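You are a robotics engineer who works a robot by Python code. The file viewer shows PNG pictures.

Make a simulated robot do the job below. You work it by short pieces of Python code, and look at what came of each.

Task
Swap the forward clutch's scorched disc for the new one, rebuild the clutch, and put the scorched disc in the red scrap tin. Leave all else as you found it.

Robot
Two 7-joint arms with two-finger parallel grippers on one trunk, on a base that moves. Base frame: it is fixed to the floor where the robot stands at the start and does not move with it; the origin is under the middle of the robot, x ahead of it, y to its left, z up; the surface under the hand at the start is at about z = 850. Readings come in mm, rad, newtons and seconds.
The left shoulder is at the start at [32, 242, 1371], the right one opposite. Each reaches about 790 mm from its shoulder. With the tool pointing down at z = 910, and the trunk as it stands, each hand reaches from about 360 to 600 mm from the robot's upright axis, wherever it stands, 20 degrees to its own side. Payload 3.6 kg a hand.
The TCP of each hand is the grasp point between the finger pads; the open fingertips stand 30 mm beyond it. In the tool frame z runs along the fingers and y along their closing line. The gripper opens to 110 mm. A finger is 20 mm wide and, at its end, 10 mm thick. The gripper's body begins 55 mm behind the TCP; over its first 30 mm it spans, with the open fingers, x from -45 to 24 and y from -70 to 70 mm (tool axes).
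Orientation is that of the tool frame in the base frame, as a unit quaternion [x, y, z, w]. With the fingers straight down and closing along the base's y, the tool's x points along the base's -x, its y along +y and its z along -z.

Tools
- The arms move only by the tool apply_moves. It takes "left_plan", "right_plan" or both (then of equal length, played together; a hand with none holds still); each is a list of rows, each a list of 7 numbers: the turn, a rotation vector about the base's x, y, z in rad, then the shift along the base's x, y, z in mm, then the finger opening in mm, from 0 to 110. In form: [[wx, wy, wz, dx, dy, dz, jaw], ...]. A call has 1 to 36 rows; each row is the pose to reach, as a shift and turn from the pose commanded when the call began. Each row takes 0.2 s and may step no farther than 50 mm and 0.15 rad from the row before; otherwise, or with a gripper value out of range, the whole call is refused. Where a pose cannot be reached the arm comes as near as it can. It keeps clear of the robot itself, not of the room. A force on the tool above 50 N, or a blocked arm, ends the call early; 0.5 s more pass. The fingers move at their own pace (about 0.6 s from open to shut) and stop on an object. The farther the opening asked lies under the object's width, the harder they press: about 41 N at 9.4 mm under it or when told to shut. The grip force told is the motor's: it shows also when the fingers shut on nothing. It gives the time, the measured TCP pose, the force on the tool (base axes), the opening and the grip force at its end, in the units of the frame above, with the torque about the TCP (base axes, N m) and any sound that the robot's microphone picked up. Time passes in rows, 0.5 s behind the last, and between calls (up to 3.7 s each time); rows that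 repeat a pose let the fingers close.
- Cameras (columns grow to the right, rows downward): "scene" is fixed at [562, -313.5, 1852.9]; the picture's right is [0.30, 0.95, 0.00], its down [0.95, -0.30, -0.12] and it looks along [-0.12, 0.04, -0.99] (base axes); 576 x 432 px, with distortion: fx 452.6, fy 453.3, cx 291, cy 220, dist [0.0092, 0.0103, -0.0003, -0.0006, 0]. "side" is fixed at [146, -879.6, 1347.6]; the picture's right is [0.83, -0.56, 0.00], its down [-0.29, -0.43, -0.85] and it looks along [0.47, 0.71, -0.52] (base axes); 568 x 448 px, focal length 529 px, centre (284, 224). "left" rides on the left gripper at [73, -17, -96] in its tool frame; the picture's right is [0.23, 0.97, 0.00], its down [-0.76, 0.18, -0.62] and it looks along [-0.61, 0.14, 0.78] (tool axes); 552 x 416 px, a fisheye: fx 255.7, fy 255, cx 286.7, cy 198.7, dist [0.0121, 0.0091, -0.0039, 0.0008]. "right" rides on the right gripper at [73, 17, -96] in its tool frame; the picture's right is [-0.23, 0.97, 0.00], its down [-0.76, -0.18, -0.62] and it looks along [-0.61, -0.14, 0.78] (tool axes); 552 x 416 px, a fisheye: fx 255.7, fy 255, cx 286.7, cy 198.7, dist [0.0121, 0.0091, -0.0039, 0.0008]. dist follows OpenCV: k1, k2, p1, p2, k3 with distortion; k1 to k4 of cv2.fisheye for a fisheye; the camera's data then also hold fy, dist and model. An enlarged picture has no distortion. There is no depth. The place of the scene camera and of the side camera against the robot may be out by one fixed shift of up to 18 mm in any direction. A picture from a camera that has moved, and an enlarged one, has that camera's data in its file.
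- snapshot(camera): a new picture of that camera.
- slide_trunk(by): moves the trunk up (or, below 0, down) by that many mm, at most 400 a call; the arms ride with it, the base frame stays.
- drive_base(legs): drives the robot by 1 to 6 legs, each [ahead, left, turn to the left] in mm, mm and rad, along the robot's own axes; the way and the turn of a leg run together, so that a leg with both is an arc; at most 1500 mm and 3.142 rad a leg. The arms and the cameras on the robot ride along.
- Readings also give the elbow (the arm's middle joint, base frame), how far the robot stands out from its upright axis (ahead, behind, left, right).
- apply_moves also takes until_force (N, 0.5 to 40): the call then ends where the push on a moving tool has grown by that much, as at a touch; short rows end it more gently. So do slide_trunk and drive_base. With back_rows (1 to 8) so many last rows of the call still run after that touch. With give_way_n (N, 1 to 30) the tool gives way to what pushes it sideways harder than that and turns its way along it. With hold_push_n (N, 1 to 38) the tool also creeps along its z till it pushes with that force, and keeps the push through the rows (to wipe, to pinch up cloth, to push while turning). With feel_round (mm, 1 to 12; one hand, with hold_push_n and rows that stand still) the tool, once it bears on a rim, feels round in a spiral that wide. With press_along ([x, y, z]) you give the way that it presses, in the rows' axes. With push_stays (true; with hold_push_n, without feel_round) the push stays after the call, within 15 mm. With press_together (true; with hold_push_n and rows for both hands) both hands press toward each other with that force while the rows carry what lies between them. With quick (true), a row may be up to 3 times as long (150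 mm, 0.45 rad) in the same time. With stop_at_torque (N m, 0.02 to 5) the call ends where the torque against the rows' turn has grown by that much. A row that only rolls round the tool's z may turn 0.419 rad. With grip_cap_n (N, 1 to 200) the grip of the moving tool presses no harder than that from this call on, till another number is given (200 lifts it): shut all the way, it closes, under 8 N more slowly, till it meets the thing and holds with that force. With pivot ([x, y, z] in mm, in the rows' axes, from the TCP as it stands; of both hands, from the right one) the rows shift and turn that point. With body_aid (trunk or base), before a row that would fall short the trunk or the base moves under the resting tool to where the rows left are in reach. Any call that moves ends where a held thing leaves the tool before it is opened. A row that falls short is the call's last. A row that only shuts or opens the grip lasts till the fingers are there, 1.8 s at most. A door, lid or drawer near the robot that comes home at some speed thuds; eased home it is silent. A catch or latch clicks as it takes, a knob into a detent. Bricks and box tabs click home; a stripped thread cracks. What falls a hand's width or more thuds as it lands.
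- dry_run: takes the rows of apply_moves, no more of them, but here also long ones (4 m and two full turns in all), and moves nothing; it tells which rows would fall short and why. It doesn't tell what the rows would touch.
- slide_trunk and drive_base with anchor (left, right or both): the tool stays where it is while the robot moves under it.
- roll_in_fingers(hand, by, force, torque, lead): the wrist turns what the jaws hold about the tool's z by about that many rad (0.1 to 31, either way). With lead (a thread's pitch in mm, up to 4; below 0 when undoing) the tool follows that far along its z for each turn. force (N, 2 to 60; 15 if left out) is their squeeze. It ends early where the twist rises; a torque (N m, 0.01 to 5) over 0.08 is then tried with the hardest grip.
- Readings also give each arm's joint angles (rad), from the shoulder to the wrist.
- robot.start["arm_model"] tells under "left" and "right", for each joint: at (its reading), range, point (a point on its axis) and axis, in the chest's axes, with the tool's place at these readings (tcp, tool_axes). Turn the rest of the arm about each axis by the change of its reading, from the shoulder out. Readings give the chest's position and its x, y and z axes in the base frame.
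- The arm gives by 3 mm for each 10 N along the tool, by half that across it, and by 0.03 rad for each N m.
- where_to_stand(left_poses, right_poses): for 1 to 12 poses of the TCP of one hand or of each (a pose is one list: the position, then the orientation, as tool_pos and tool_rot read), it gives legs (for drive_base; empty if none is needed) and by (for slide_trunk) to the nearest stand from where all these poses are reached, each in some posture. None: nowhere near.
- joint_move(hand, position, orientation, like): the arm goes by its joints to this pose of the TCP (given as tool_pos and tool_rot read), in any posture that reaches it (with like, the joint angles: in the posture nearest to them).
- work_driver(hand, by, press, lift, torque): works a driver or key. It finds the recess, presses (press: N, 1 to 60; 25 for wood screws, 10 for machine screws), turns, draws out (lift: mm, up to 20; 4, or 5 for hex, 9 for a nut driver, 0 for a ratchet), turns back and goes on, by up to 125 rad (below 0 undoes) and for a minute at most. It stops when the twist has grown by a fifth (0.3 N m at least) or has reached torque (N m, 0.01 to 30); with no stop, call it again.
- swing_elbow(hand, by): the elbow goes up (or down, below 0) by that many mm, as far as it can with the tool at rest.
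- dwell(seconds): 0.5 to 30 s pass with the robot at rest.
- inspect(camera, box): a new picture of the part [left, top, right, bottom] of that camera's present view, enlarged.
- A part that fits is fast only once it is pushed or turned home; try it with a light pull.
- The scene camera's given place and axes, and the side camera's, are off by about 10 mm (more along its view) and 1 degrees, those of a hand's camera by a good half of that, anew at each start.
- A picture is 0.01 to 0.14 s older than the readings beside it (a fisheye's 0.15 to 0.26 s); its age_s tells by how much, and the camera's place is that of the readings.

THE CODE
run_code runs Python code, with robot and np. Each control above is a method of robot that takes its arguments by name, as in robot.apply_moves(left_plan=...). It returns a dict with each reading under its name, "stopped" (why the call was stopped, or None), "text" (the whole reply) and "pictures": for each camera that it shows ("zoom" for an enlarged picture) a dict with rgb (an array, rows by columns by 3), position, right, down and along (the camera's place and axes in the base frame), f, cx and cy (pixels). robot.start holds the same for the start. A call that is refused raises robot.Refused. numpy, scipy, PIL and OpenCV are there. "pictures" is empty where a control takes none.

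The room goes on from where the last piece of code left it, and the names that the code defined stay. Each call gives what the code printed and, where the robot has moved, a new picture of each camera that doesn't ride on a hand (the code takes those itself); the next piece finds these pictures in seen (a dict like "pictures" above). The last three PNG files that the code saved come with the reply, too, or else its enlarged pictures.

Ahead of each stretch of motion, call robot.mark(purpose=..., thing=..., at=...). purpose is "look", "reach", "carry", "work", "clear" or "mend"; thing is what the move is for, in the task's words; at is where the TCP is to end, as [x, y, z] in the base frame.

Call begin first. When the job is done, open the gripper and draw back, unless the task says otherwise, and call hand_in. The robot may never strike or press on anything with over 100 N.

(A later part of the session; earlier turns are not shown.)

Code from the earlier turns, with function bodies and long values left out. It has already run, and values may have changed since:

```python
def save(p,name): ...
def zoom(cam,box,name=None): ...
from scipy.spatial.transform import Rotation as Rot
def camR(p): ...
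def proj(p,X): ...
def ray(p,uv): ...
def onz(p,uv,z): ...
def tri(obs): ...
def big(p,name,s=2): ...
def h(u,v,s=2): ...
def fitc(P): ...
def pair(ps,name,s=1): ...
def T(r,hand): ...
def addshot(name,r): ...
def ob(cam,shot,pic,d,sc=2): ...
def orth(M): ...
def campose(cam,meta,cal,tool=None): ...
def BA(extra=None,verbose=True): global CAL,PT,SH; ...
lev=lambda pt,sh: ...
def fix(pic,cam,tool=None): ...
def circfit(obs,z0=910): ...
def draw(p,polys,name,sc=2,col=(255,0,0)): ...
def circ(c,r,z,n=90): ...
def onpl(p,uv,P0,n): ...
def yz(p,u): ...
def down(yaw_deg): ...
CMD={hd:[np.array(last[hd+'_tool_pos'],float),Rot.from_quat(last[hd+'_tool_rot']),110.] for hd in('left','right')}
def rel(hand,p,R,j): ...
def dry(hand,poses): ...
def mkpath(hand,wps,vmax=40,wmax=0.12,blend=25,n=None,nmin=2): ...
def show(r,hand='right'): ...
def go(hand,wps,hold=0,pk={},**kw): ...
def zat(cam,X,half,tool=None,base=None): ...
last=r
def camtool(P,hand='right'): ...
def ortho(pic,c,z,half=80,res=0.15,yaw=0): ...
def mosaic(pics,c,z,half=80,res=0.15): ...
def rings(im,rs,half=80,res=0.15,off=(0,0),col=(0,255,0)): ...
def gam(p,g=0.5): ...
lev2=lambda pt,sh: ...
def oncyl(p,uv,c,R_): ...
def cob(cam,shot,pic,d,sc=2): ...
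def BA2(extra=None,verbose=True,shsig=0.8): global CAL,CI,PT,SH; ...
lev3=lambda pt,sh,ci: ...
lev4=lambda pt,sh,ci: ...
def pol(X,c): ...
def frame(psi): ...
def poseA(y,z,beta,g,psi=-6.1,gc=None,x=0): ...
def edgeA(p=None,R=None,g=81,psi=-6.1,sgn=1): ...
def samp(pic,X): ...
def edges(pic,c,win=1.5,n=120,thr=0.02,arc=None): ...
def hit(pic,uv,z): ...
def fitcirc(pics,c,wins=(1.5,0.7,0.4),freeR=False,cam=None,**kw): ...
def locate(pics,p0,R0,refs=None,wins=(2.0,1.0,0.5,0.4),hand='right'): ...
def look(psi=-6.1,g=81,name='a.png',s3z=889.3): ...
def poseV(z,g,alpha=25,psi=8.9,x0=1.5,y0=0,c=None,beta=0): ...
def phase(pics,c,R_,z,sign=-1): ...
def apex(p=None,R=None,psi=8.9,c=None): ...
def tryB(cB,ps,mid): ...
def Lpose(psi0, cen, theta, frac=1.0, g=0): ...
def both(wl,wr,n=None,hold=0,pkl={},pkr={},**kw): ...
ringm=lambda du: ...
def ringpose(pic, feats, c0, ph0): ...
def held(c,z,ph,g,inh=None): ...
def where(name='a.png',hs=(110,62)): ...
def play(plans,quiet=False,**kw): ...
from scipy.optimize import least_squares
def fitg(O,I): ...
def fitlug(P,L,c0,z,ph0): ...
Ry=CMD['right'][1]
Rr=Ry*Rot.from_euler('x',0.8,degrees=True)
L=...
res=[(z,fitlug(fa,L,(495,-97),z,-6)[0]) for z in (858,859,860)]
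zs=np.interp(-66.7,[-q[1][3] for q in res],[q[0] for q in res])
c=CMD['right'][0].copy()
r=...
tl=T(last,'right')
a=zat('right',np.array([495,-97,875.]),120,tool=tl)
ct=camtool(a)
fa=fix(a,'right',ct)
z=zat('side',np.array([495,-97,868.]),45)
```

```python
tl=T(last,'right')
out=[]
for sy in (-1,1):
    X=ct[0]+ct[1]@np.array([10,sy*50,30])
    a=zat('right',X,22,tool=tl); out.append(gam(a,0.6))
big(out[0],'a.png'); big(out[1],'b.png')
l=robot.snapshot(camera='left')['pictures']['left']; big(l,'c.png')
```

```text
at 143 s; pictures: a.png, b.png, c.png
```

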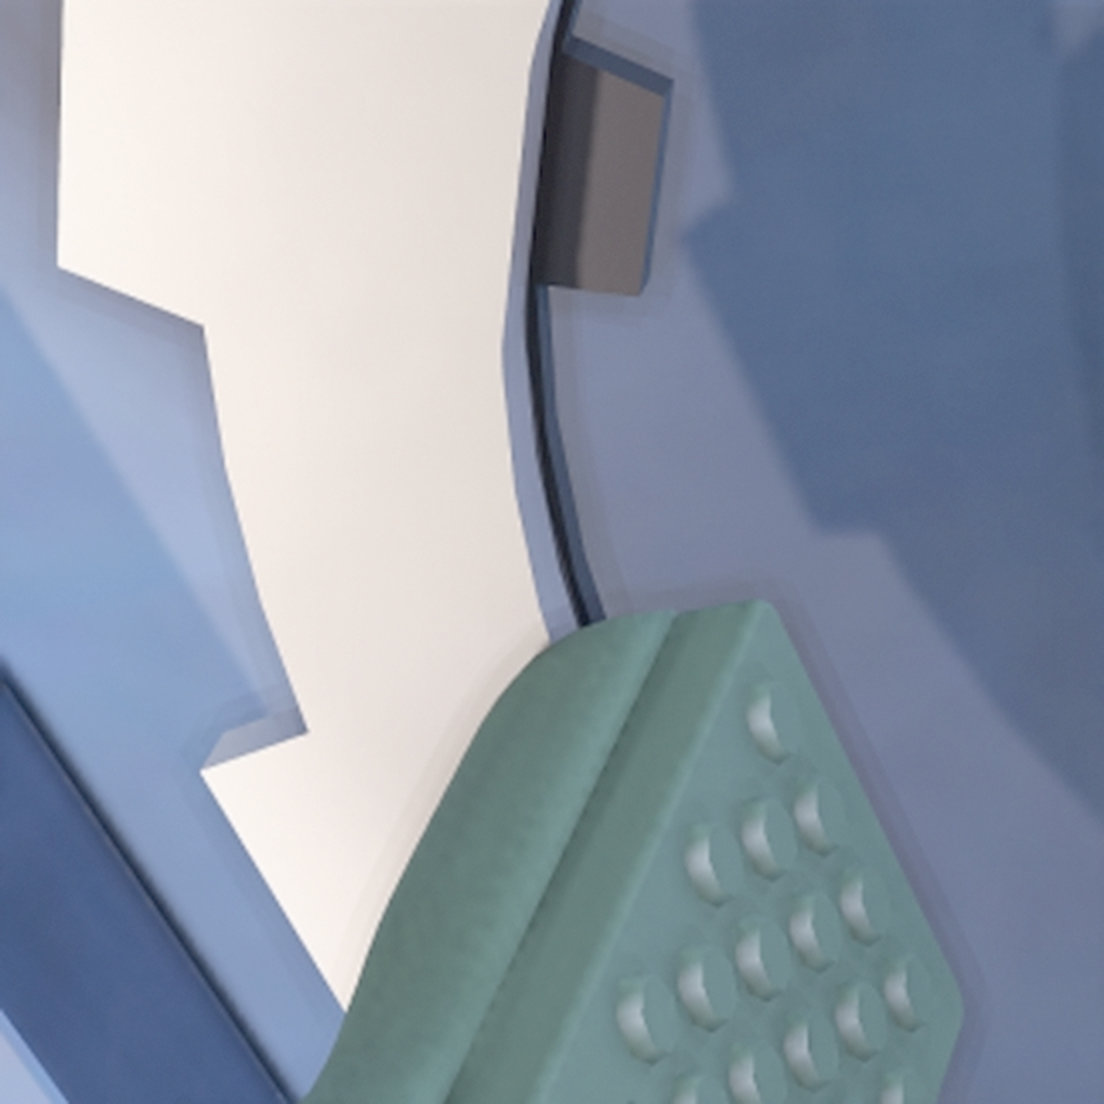

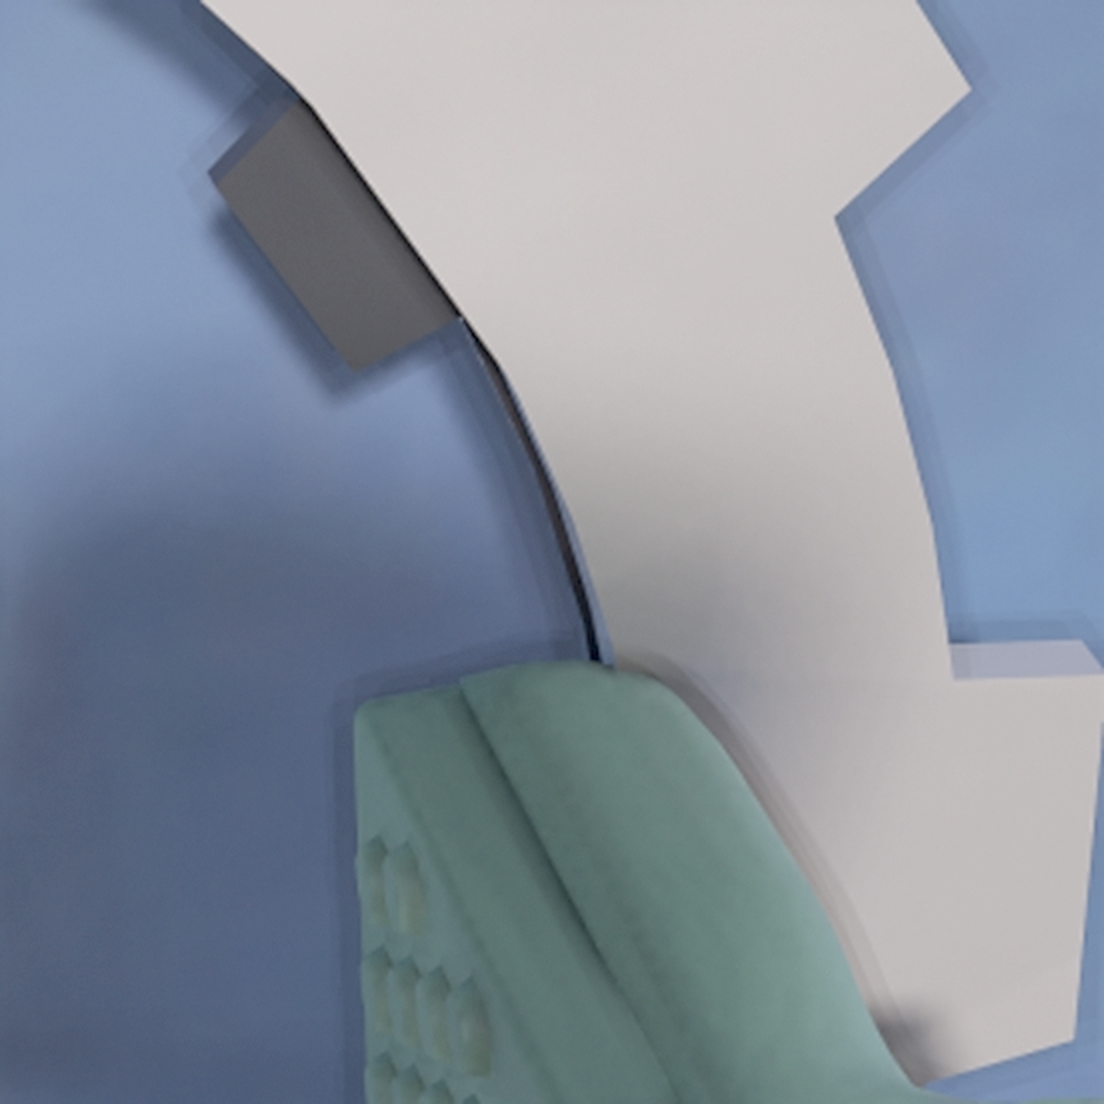

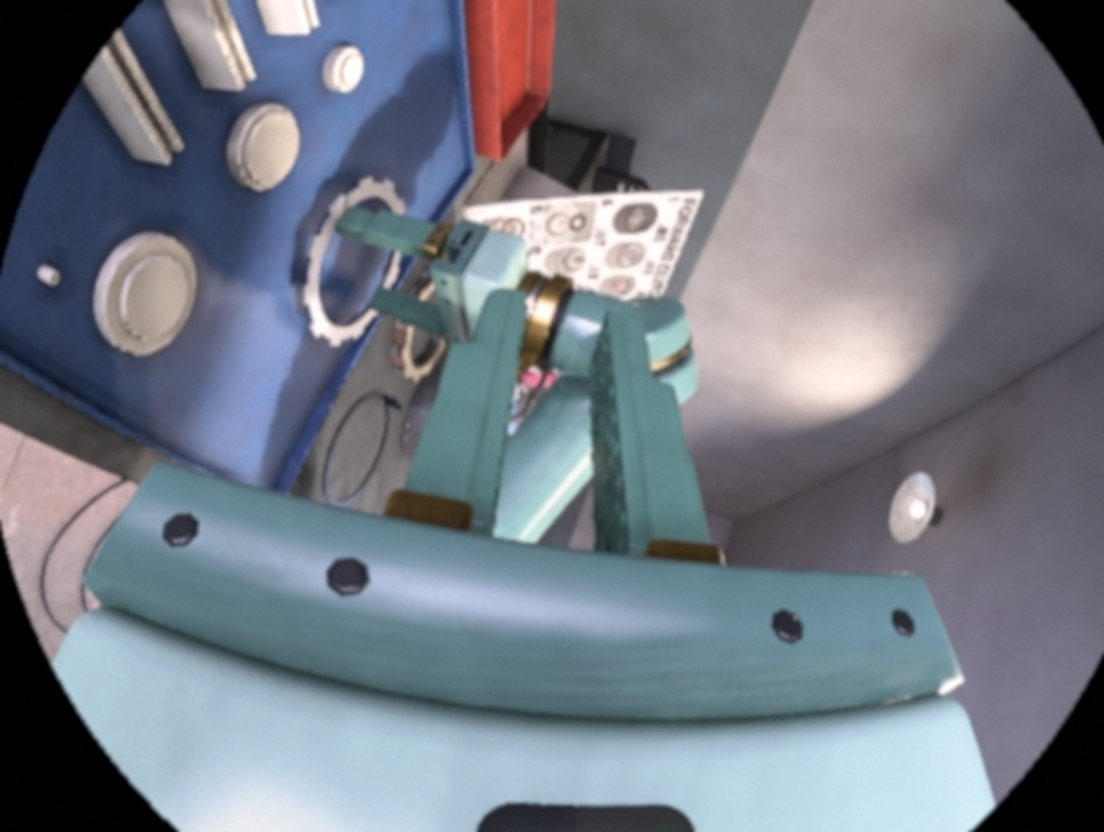

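```python
a=zoom('left',[165,130,211,176]); big(gam(a,0.6),'a.png')
b=zoom('left',[140,80,220,180]); big(gam(b,0.7),'b.png')
z=zat('side',ct[0]+ct[1]@np.array([0,45,30]),14); big(gam(z,0.6),'c.png')
```

```text
at 143 s; pictures: a.png, b.png, c.png
```

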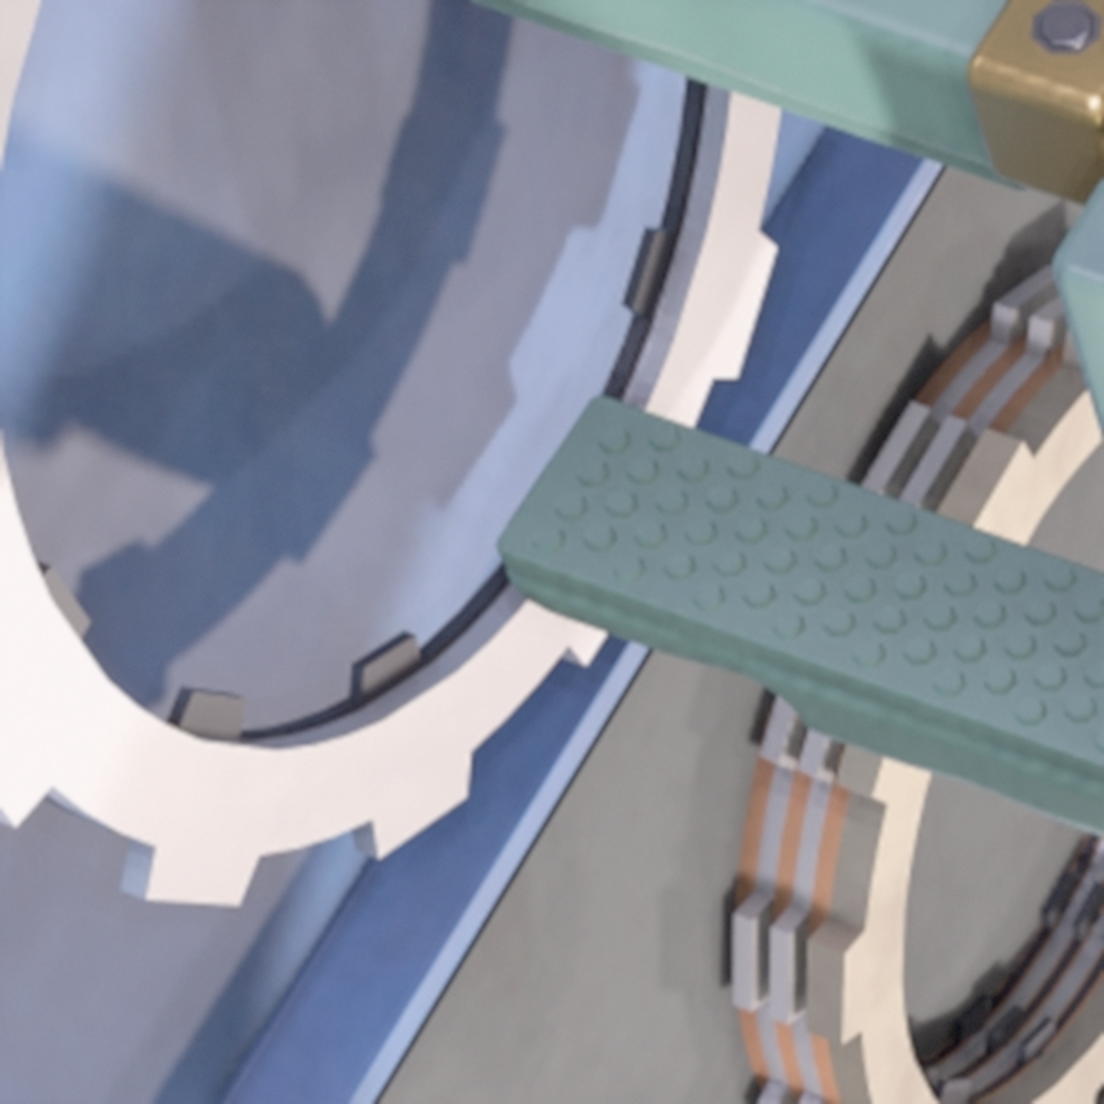

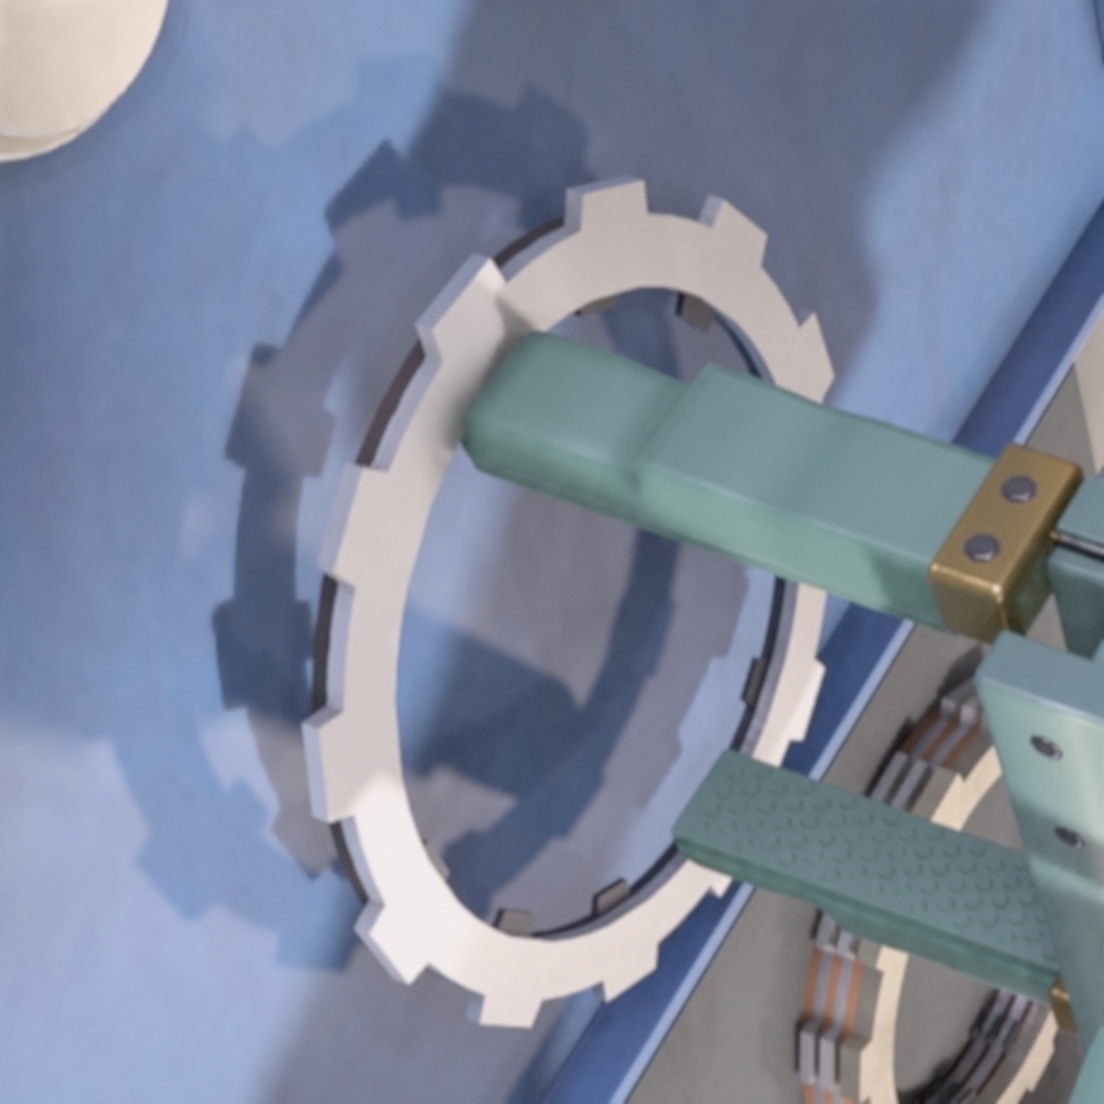

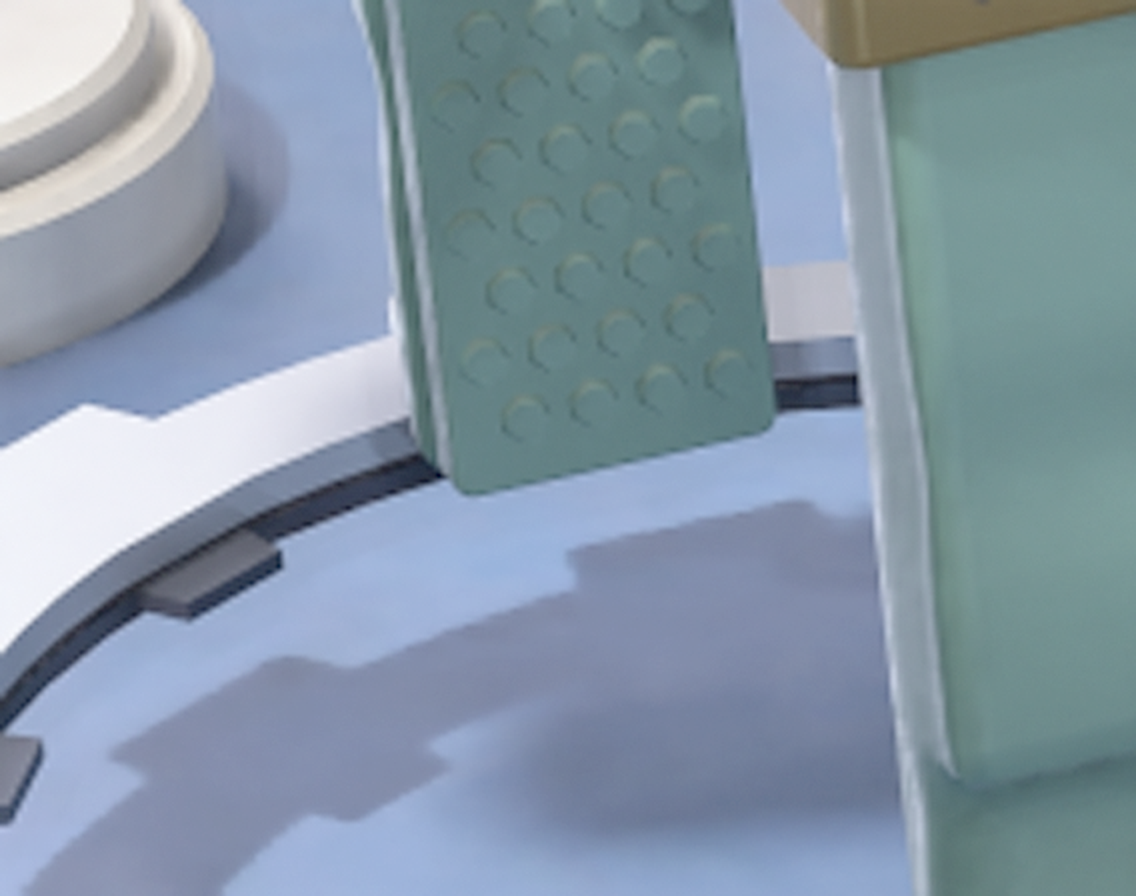

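```python
r=robot.dwell(seconds=6)
print(r['right_ft_force'],r['right_moment'],r['right_finger_gap'],r['text'][-300:])
last=r
z=zat('side',np.array([495,-97,868.]),45); big(z,'b.png')
```

```text
[-0.3, 0.8, -1.7] [-0.01, 0.01, 0.03] 85.2 , 2.489, 2.608]
right_elbow: [228.1, -180.3, 1023.5]
trunk travel left (down, up): [-387.0, 376.0]
robot x, y, heading: [-0.3, 3.5, -0.001]
stands out: [553.0, 278.0, 565.0, 303.0]
chest position: [29.1, 0.6, 1274.0]
chest axes: [[0.9967, 0.0, -0.0816], [0.0, 1.0, -0.0001], [0.0816, 0.0001, 0.9967]]
at 149 s; pictures: scene, side, b.png
```

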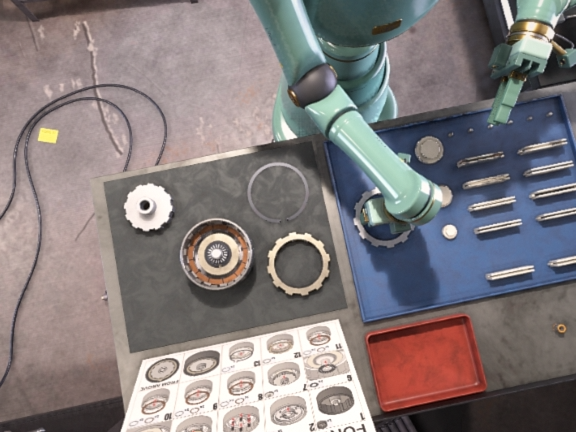

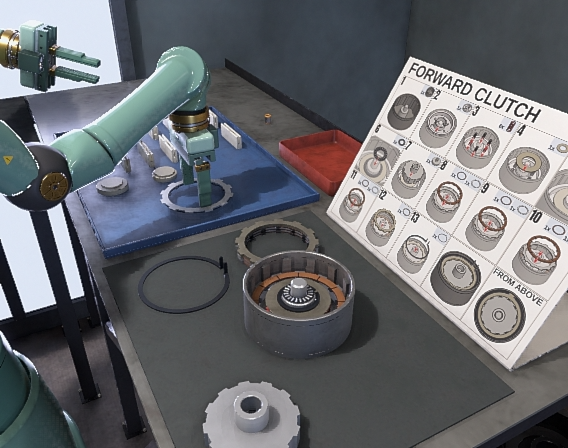

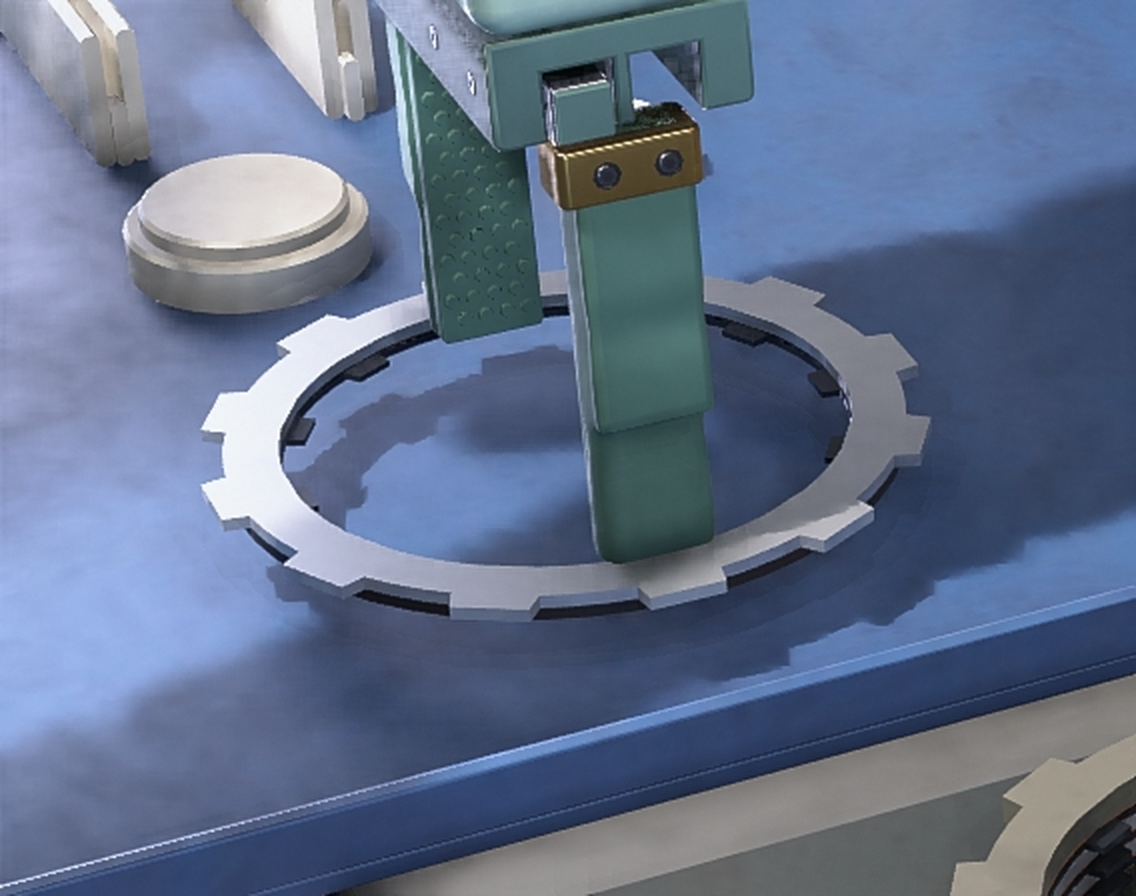

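```python
tl=T(last,'right')
a0=zat('right',np.array([495,-97,875.]),120,tool=tl); ct=camtool(a0)
pp=[]
for nm,off in (('a.png',(48,0)),('b.png',(-50,0))):
    X=ct[0]+ct[1]@np.array([off[0],off[1],29])
    a=zat('right',X,70 if off[0]>0 else 48,tool=tl); a=fix(a,'right',ct); pp.append(a); big(gam(a,0.6),nm)
```

```text
at 149 s; pictures: a.png, b.png
```

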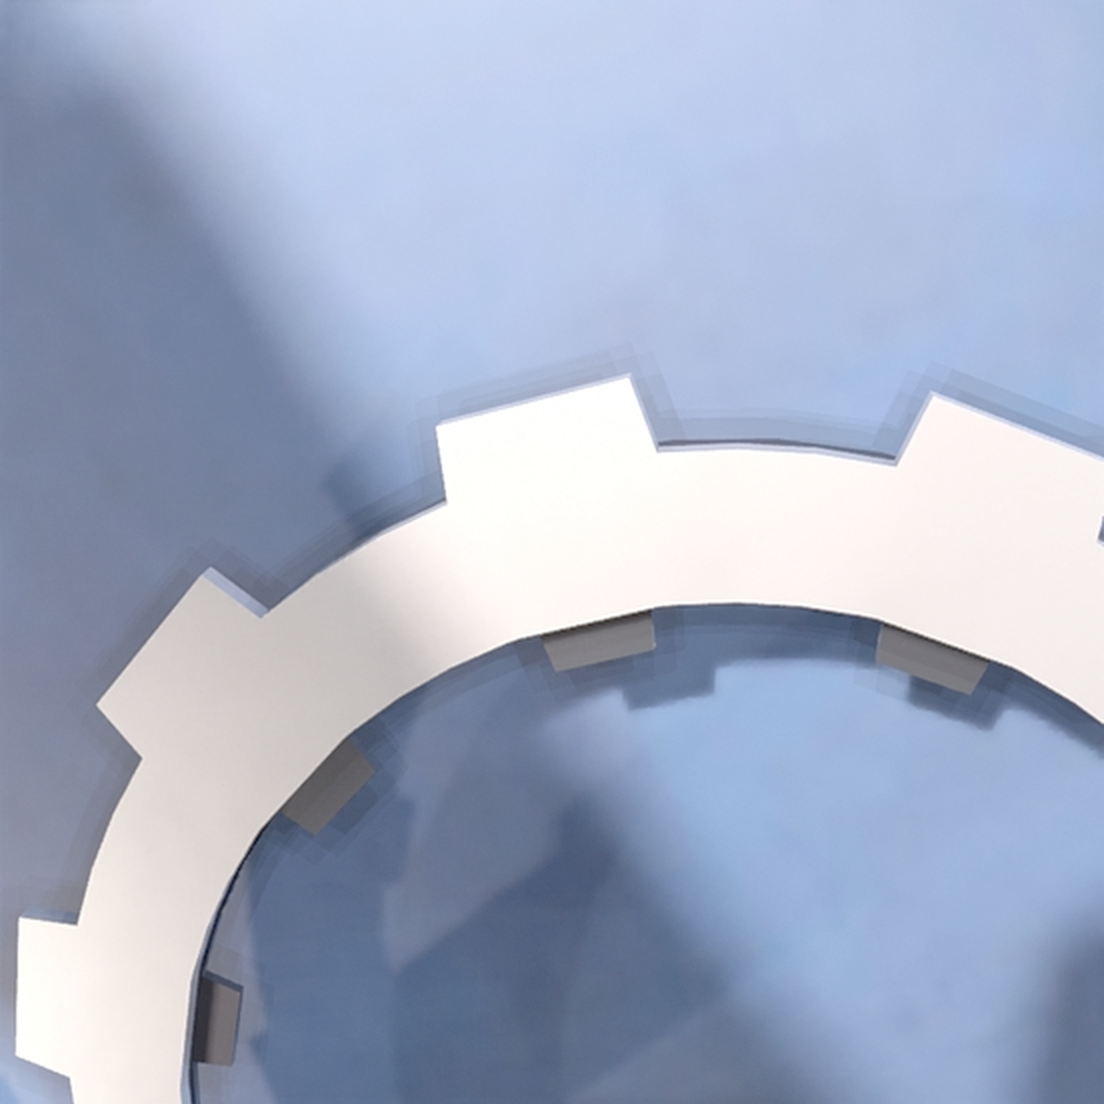

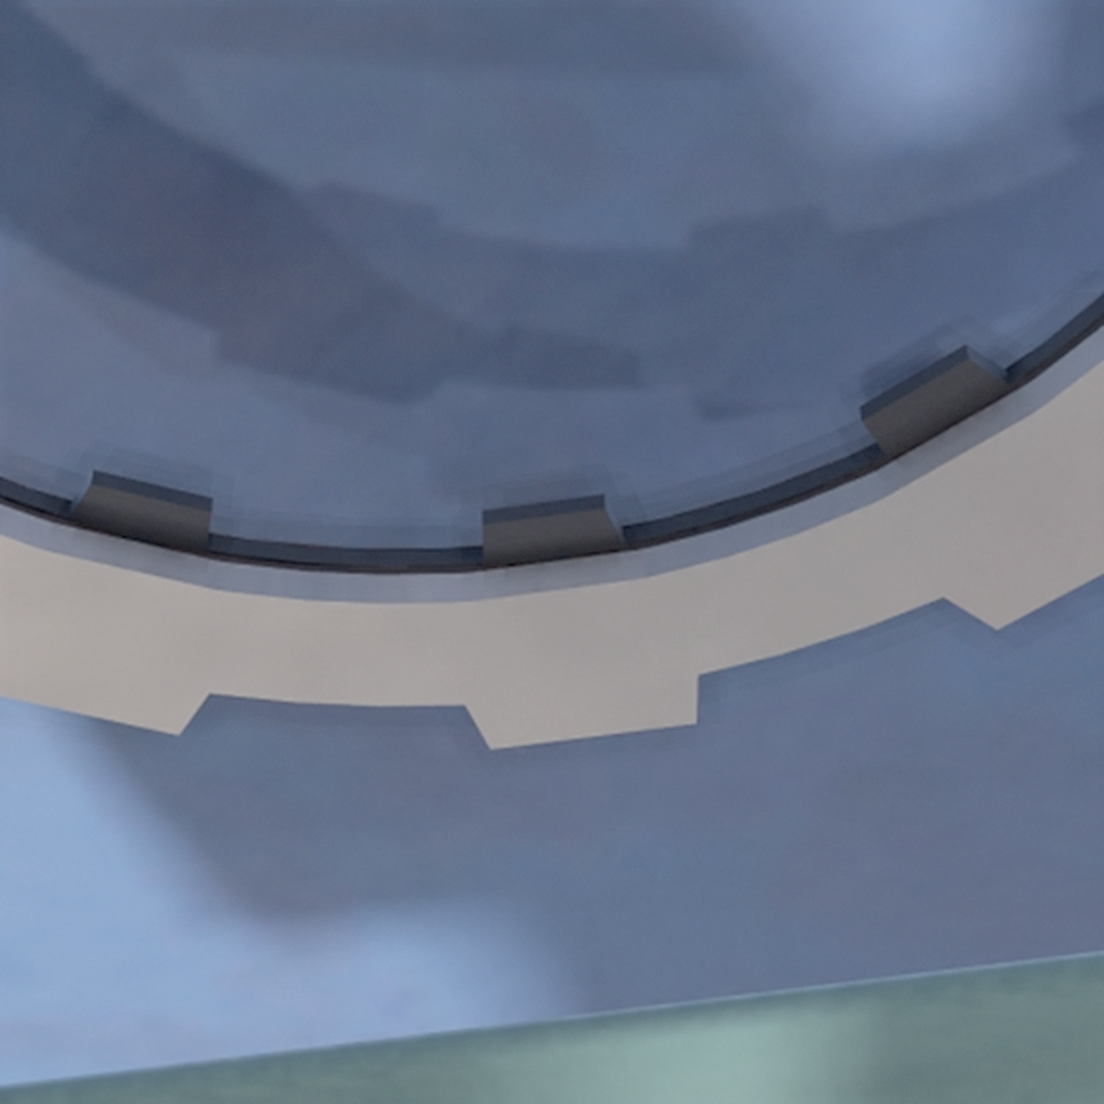

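```python
def fitfeat(obs,z,c0,ph0,R0):
    mid=[]
    for P,l in obs:
        mid.append(np.mean([onz(P,h(*u),z) for u in l],0))
    def f(x):
        out=[]
        for p in mid:
            a=np.degrees(np.arctan2(p[1]-x[1],p[0]-x[0])); k=np.round((a-x[2])/30); aa=np.radians(x[2]+30*k)
            out+= [p[0]-x[0]-x[3]*np.cos(aa),p[1]-x[1]-x[3]*np.sin(aa)]
        return out
    s=least_squares(f,[c0[0],c0[1],ph0,R0]); return np.round(s.x,2),round(np.abs(s.fun).mean(),2)
lug=[(pp[0],((437,429),(628,378))),(pp[0],((204,572),(97,706))),(pp[0],((19,918),(16,1055))),(pp[1],((491,749),(696,723)))]
tee=[(pp[0],((558,671),(655,647))),(pp[0],((877,662),(972,695))),(pp[0],((375,770),(316,834))),(pp[0],((239,992),(230,1064))),(pp[1],((91,484),(211,511))),(pp[1],((484,525),(604,509))),(pp[1],((862,422),(969,360)))]
print(ct[0])
for z in (874,874.7,875.4):
    print(z,fitfeat(lug,z,(494,-96.5),-8,66.7),fitfeat(tee,z-3.0,(494,-96.5),-8,48.4))
```

```text
[493.46440002 -96.50369432 903.01030896]
874 (array([493.63, -96.89,  -7.87,  66.91]), np.float64(0.05)) (array([493.59, -96.83,  -7.96,  48.67]), np.float64(0.03))
874.7 (array([493.2 , -96.72,  -7.87,  66.53]), np.float64(0.05)) (array([493.16, -96.66,  -7.96,  48.4 ]), np.float64(0.03))
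875.4 (array([492.76, -96.54,  -7.87,  66.15]), np.float64(0.05)) (array([492.74, -96.49,  -7.96,  48.12]), np.float64(0.03))
at 149 s; pictures: none, as the robot has not moved
```

```python
robot.mark(purpose='mend',thing='slide the scorched disc off the steel plate',at=[495,-97,886])
c=CMD['right'][0].copy()
r=play({'right':[(c+[0,0,-dz],Rr,88) for dz in (4,9,12.5,14.5,15.8,16.8,17.6,18.4,19.2,20)]},until_force=2.5)
c=CMD['right'][0].copy(); print(c)
R2=Ry*Rot.from_euler('x',2.2,degrees=True)
r=play({'right':[(c+[0,0,0.5],Rr,72),(c+[0,0.7,1.5],R2,72),(c+[0,0.7,1.5],R2,72)]})
```

```text
t 151.2 right pos [495.9 -96.1 887.6] err [ 2.2 -0.4  0. ] [ 0.32 -0.3   0.23] F [-1.2, -0.5, 1.6] M [0.0, -0.03, 0.0] gap 85.2 gf 0.1 STOP: stopped in row 8 (right hand): the force on the tool changed by as much as was asked; the commanded pose now lies on the row's line, as far along as the tool got []
[493.7    -95.7    887.5875]
t 152.7 right pos [495.1 -95.5 888.2] err [ 1.4 -0.5 -0.9] [ 0.14  0.07 -0.23] F [0.8, 1.1, 0.4] M [0.05, 0.01, 0.01] gap 72.7 gf 0.0 STOP: None []
at 153 s; pictures: scene, side
```

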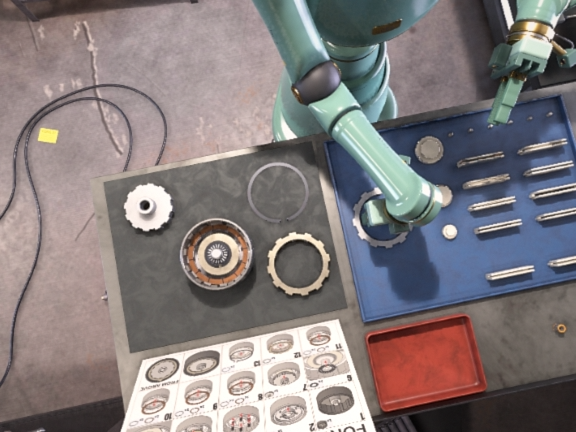

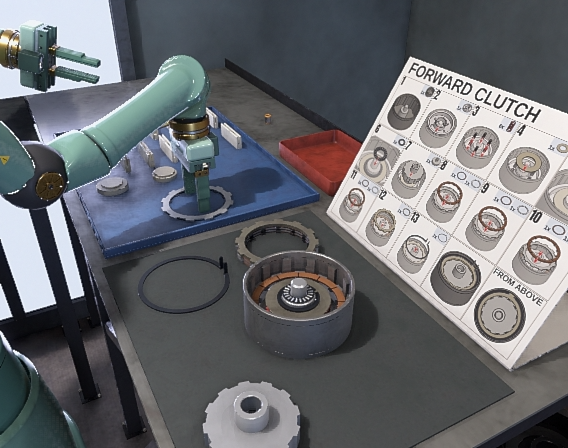

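```python
tl=T(last,'right')
a=zat('right',np.array([495,-97,858.]),120,tool=tl)
ct=camtool(a); print(ct[0], tl[0]); print(np.degrees((Ry.inv()*Rot.from_matrix(ct[1])).as_rotvec()),np.degrees((Ry.inv()*Rot.from_matrix(tl[1])).as_rotvec()))
fa=fix(a,'right',ct)
big(gam(fa,0.8),'a.png')
```

```text
[493.76145248 -95.69232683 886.96023512] [495.1 -95.5 888.2]
[2.1093193  0.19786722 0.25642346] [2.0743659  0.08839941 0.23233905]
at 153 s; pictures: a.png
```

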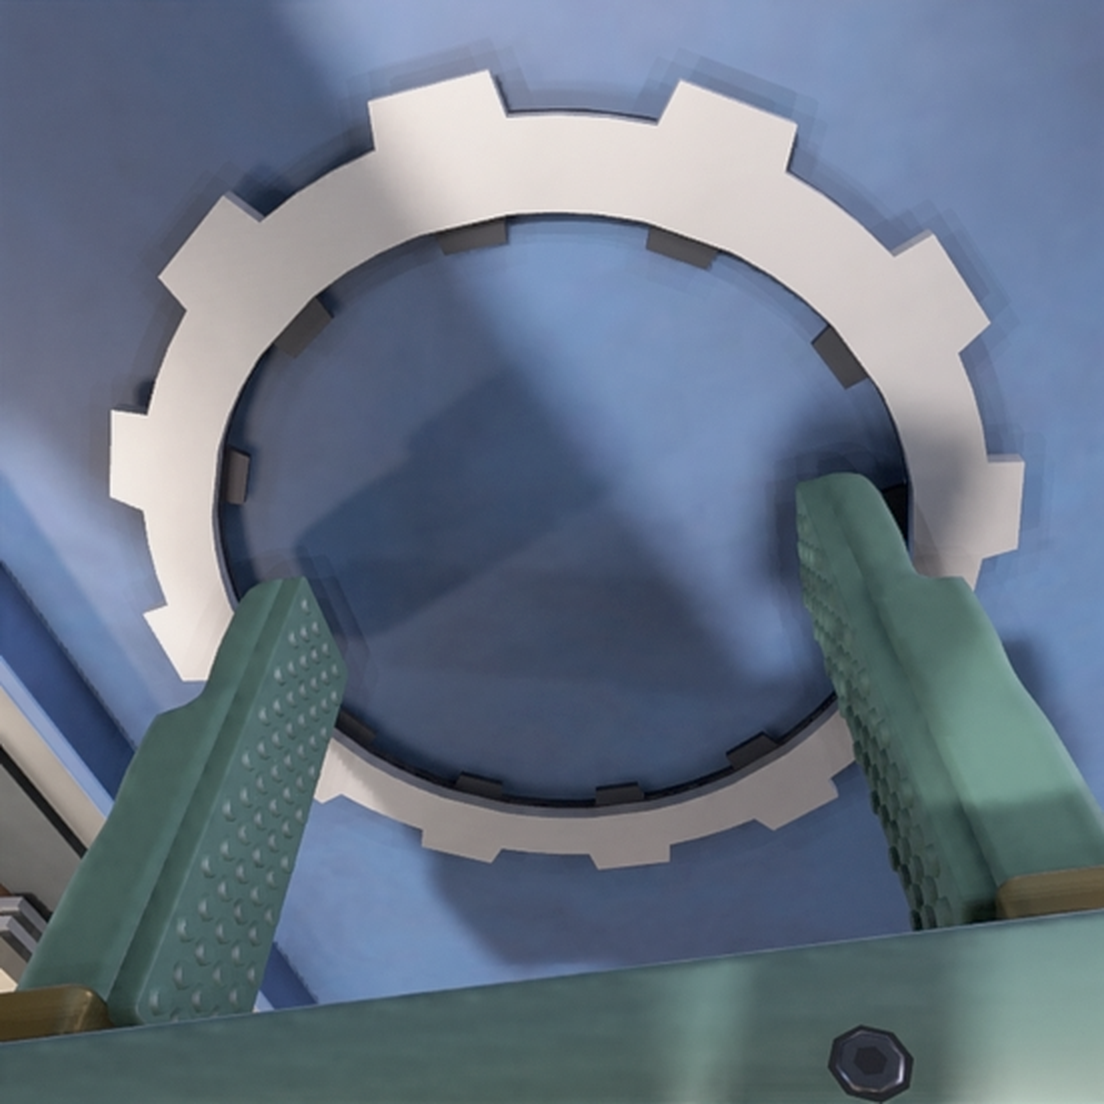

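```python
L=[((368,103),(488,70)),((682,81),(797,125)),((933,234),(990,322)),((1024,461),(1017,547)),((225,195),(158,277)),((111,410),(110,498)),((422,847),(493,862)),((599,869),(669,860)),((773,829),(837,793))]
def s3fit(fa,L,ct,c0=(495,-97),zs=(857,858,859,860),ph=-6):
    res=[(z,fitlug(fa,L,c0,z,ph)[0]) for z in zs]
    zt=np.interp(-66.7,[-q[1][3] for q in res],[q[0] for q in res])
    x=fitlug(fa,L,c0,zt,ph)[0]
    return np.array([x[0],x[1],zt]),x[2]
cS,phS=s3fit(fa,L,ct); print(cS,phS,'in tool',ct[1].T@(cS-ct[0]))
for sy in (-1,1):
    tip=ct[0]+ct[1]@np.array([0,sy*46,30]); print(sy,np.round(tip,2),'depth',round(cS[2]-tip[2],2),'rel y',round((tip-cS)@Ry.as_matrix()[:,1],2))
c=CMD['right'][0].copy(); R2=Ry*Rot.from_euler('x',2.0,degrees=True)
```

```text
[493.13 -95.97 857.  ] -7.9 in tool [ 0.48530498  0.73980239 29.95511132]
-1 [ 487.07 -142.29  858.67] depth -1.67 rel y -46.71
1 [499.95 -51.26 855.29] depth 1.71 rel y 45.23
at 153 s; pictures: none, as the robot has not moved
```

```python
r=play({'right':[(c+[0,0,-dz],R2,72) for dz in (1.5,2.7,3.6,4.4,5.2,6,6.8,7.6)]},until_force=2.0)
print(CMD['right'][0])
```

```text
t 154.1 right pos [494.1 -95.8 886.3] err [ 0.4 -0.8  0. ] [ 0.05  0.09 -0.12] F [-1.2, -1.3, 1.9] M [0.0, 0.01, 0.03] gap 72.3 gf 0.0 STOP: stopped in row 4 (right hand): the force on the tool changed by as much as was asked; the commanded pose now lies on the row's line, as far along as the tool got []
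[493.7    -95.     886.2975]
at 154 s; pictures: scene, side
```

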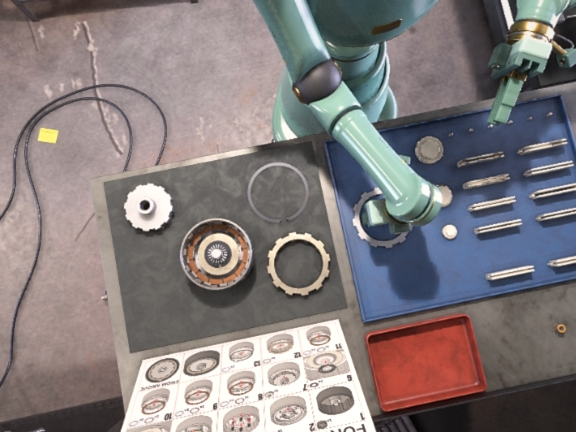

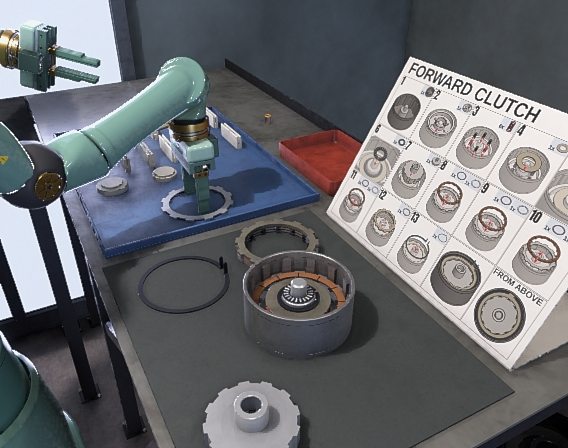

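```python
tl=T(last,'right')
a=zat('right',np.array([495,-97,858.]),120,tool=tl)
ct=camtool(a); print(ct[0], tl[0]); print(np.degrees((Ry.inv()*Rot.from_matrix(ct[1])).as_rotvec()),np.degrees((Ry.inv()*Rot.from_matrix(tl[1])).as_rotvec()))
fa=fix(a,'right',ct)
big(gam(fa,0.8),'a.png')
```

```text
[493.48251252 -96.70518598 885.6114817 ] [494.1 -95.8 886.3]
[1.91726794 0.26201179 0.2901879 ] [1.96014797 0.09620456 0.1179724 ]
at 154 s; pictures: a.png
```

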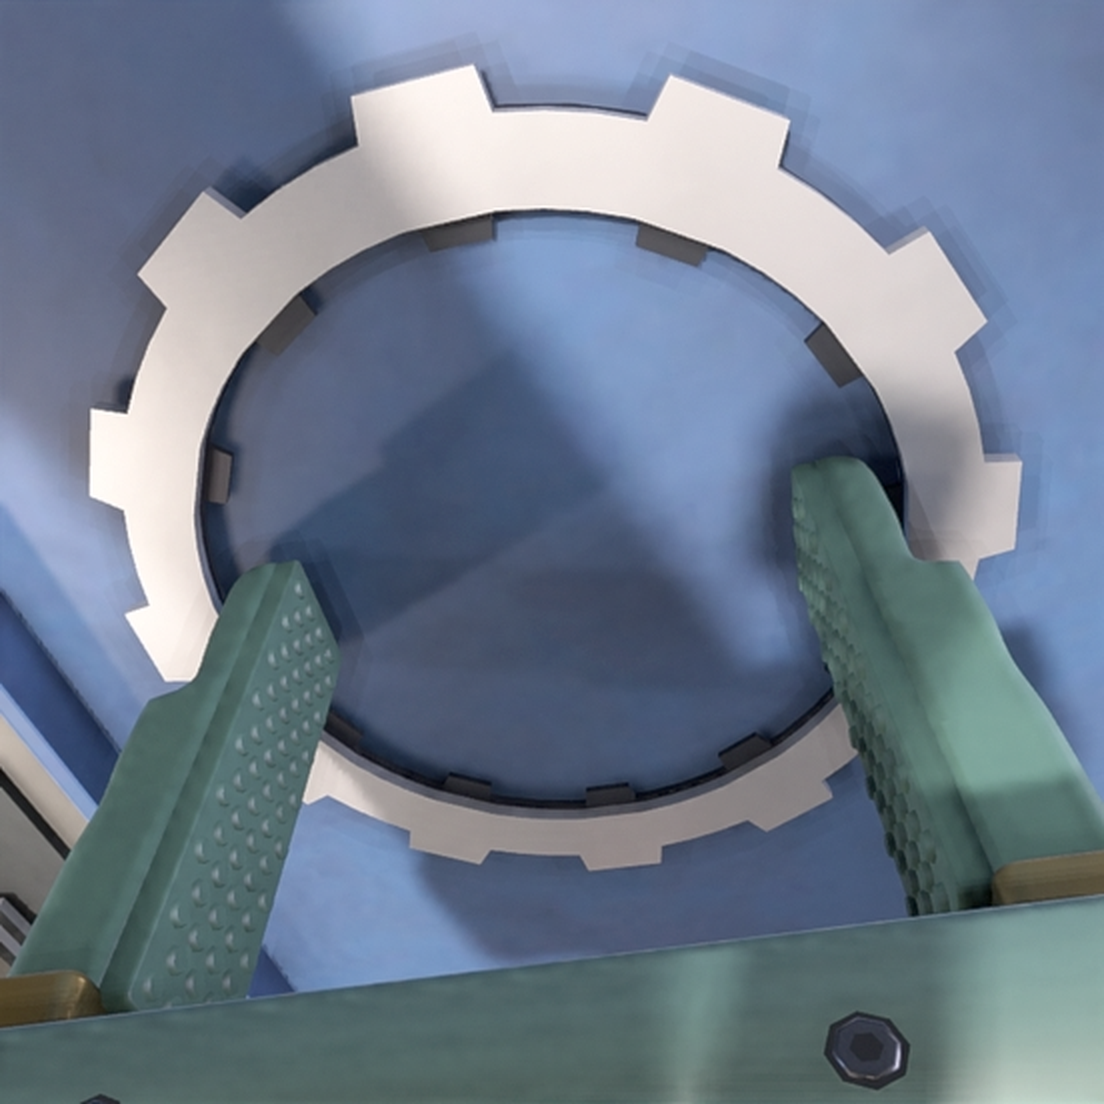

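```python
L=[((352,97),(473,65)),((672,76),(790,121)),((928,231),(987,321)),((1021,462),(1015,549)),((205,191),(137,275)),((90,409),(90,497)),((410,848),(481,864)),((589,871),(661,862)),((766,831),(831,795))]
def s3fit(fa,L,ct,c0=(495,-97),zs=(854,856,858,860),ph=-6):
    res=[(z,fitlug(fa,L,c0,z,ph)[0]) for z in zs]
    zt=np.interp(-66.7,[-q[1][3] for q in res],[q[0] for q in res])
    x=fitlug(fa,L,c0,zt,ph)
    print(x[1])
    x=x[0]
    return np.array([x[0],x[1],zt]),x[2]
cS,phS=s3fit(fa,L,ct); print(cS,phS,'in tool',ct[1].T@(cS-ct[0]))
for sy in (-1,1):
    tip=ct[0]+ct[1]@np.array([0,sy*46,30]); print(sy,np.round(tip,2),'depth',round(cS[2]-tip[2],2),'rel y',round((tip-cS)@Ry.as_matrix()[:,1],2))
print(last['text'])
```

```text
0.09
[493.57       -97.96       858.58181818] -8.03 in tool [-0.38459072 -0.32472312 27.05423381]
-1 [ 486.74 -143.2   857.17] depth 1.41 rel y -45.75
1 [499.67 -52.16 854.09] depth 4.49 rel y 46.2
t: 154.1
left_tool_pos: [387.6, 115.0, 1073.1]
left_tool_rot: [0.705, 0.36, 0.275, 0.546]
left_ft_force: [-0.2, 0.2, -0.4]
left_moment: [0.03, 0.02, -0.01]
left_finger_gap: 19.6
left_finger_force: 0.0
left_joint angles: [1.424, 1.028, -2.056, 2.512, -0.227, -1.098, 0.463]
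left_elbow: [225.5, 495.3, 1217.3]
right_tool_pos: [494.1, -95.8, 886.3]
right_tool_rot: [0.069, 0.997, -0.017, -0.002]
right_ft_force: [-1.2, -1.3, 1.9]
right_moment: [0.0, 0.01, 0.03]
right_finger_gap: 72.3
right_finger_force: 0.0
right_joint angles: [0.599, -0.208, -0.23, 1.311, 2.142, 2.393, 2.653]
right_elbow: [222.0, -170.0, 1021.9]
right joints allow a turn about the tool's z of: [0.175, -6.109]
trunk travel left (down, up): [-387.0, 376.0]
robot x, y, heading: [-0.3, 3.5, -0.001]
stands out: [554.0, 278.0, 565.0, 305.0]
chest position: [28.7, 0.6, 1274.1]
chest axes: [[0.9967, 0.0, -0.0813], [0.0, 1.0, -0.0001], [0.0813, 0.0001, 0.9967]]
stopped in row 4 (right hand): the force on the tool changed by as much as was asked; the commanded pose now lies on the row's line, as far along as the tool got
at 154 s; pictures: none, as the robot has not moved
```

```python
c=CMD['right'][0].copy()
r=play({'right':[(c,R2,79),(c,R2,84),(c,R2,88),(c,R2,88),(c,R2,88)]})
print(r['text'][-200:])
```

```text
t 155.2 right pos [494.2 -95.9 886.4] err [ 0.5 -0.9  0.1] [ 0.27 -0.04 -0.23] F [1.1, -1.8, 1.1] M [0.04, -0.02, -0.07] gap 85.3 gf 0.2 STOP: None []
76.0]
robot x, y, heading: [-0.3, 3.5, -0.001]
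stands out: [554.0, 278.0, 565.0, 305.0]
chest position: [29.1, 0.5, 1274.1]
chest axes: [[0.9967, 0.0, -0.0815], [0.0, 1.0, 0.0], [0.0815, 0.0, 0.9967]]
at 155 s; pictures: scene, side
```

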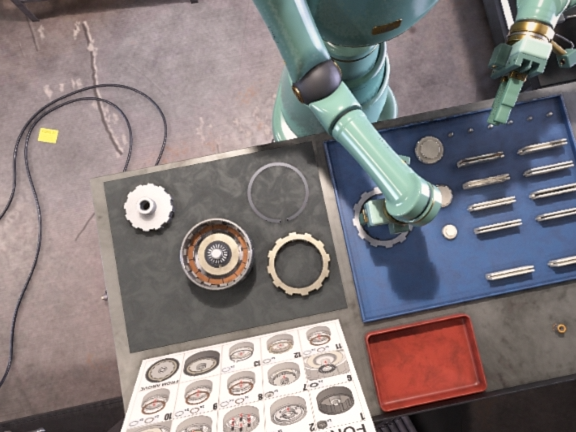

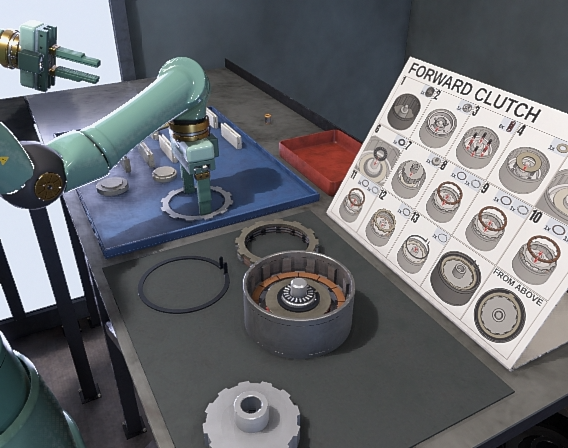

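```python
tl=T(last,'right')
a=zat('right',np.array([495,-97,858.]),120,tool=tl)
ct=camtool(a); print(ct[0], tl[0]); print(np.degrees((Ry.inv()*Rot.from_matrix(ct[1])).as_rotvec()))
fa=fix(a,'right',ct)
big(gam(fa,0.8),'a.png')
z=zat('side',np.array([495,-97,860.]),45); big(z,'b.png')
```

```text
[494.42303085 -95.8246256  886.2115253 ] [494.2 -95.9 886.4]
[1.79912128 0.30866433 0.30917225]
at 155 s; pictures: a.png, b.png
```

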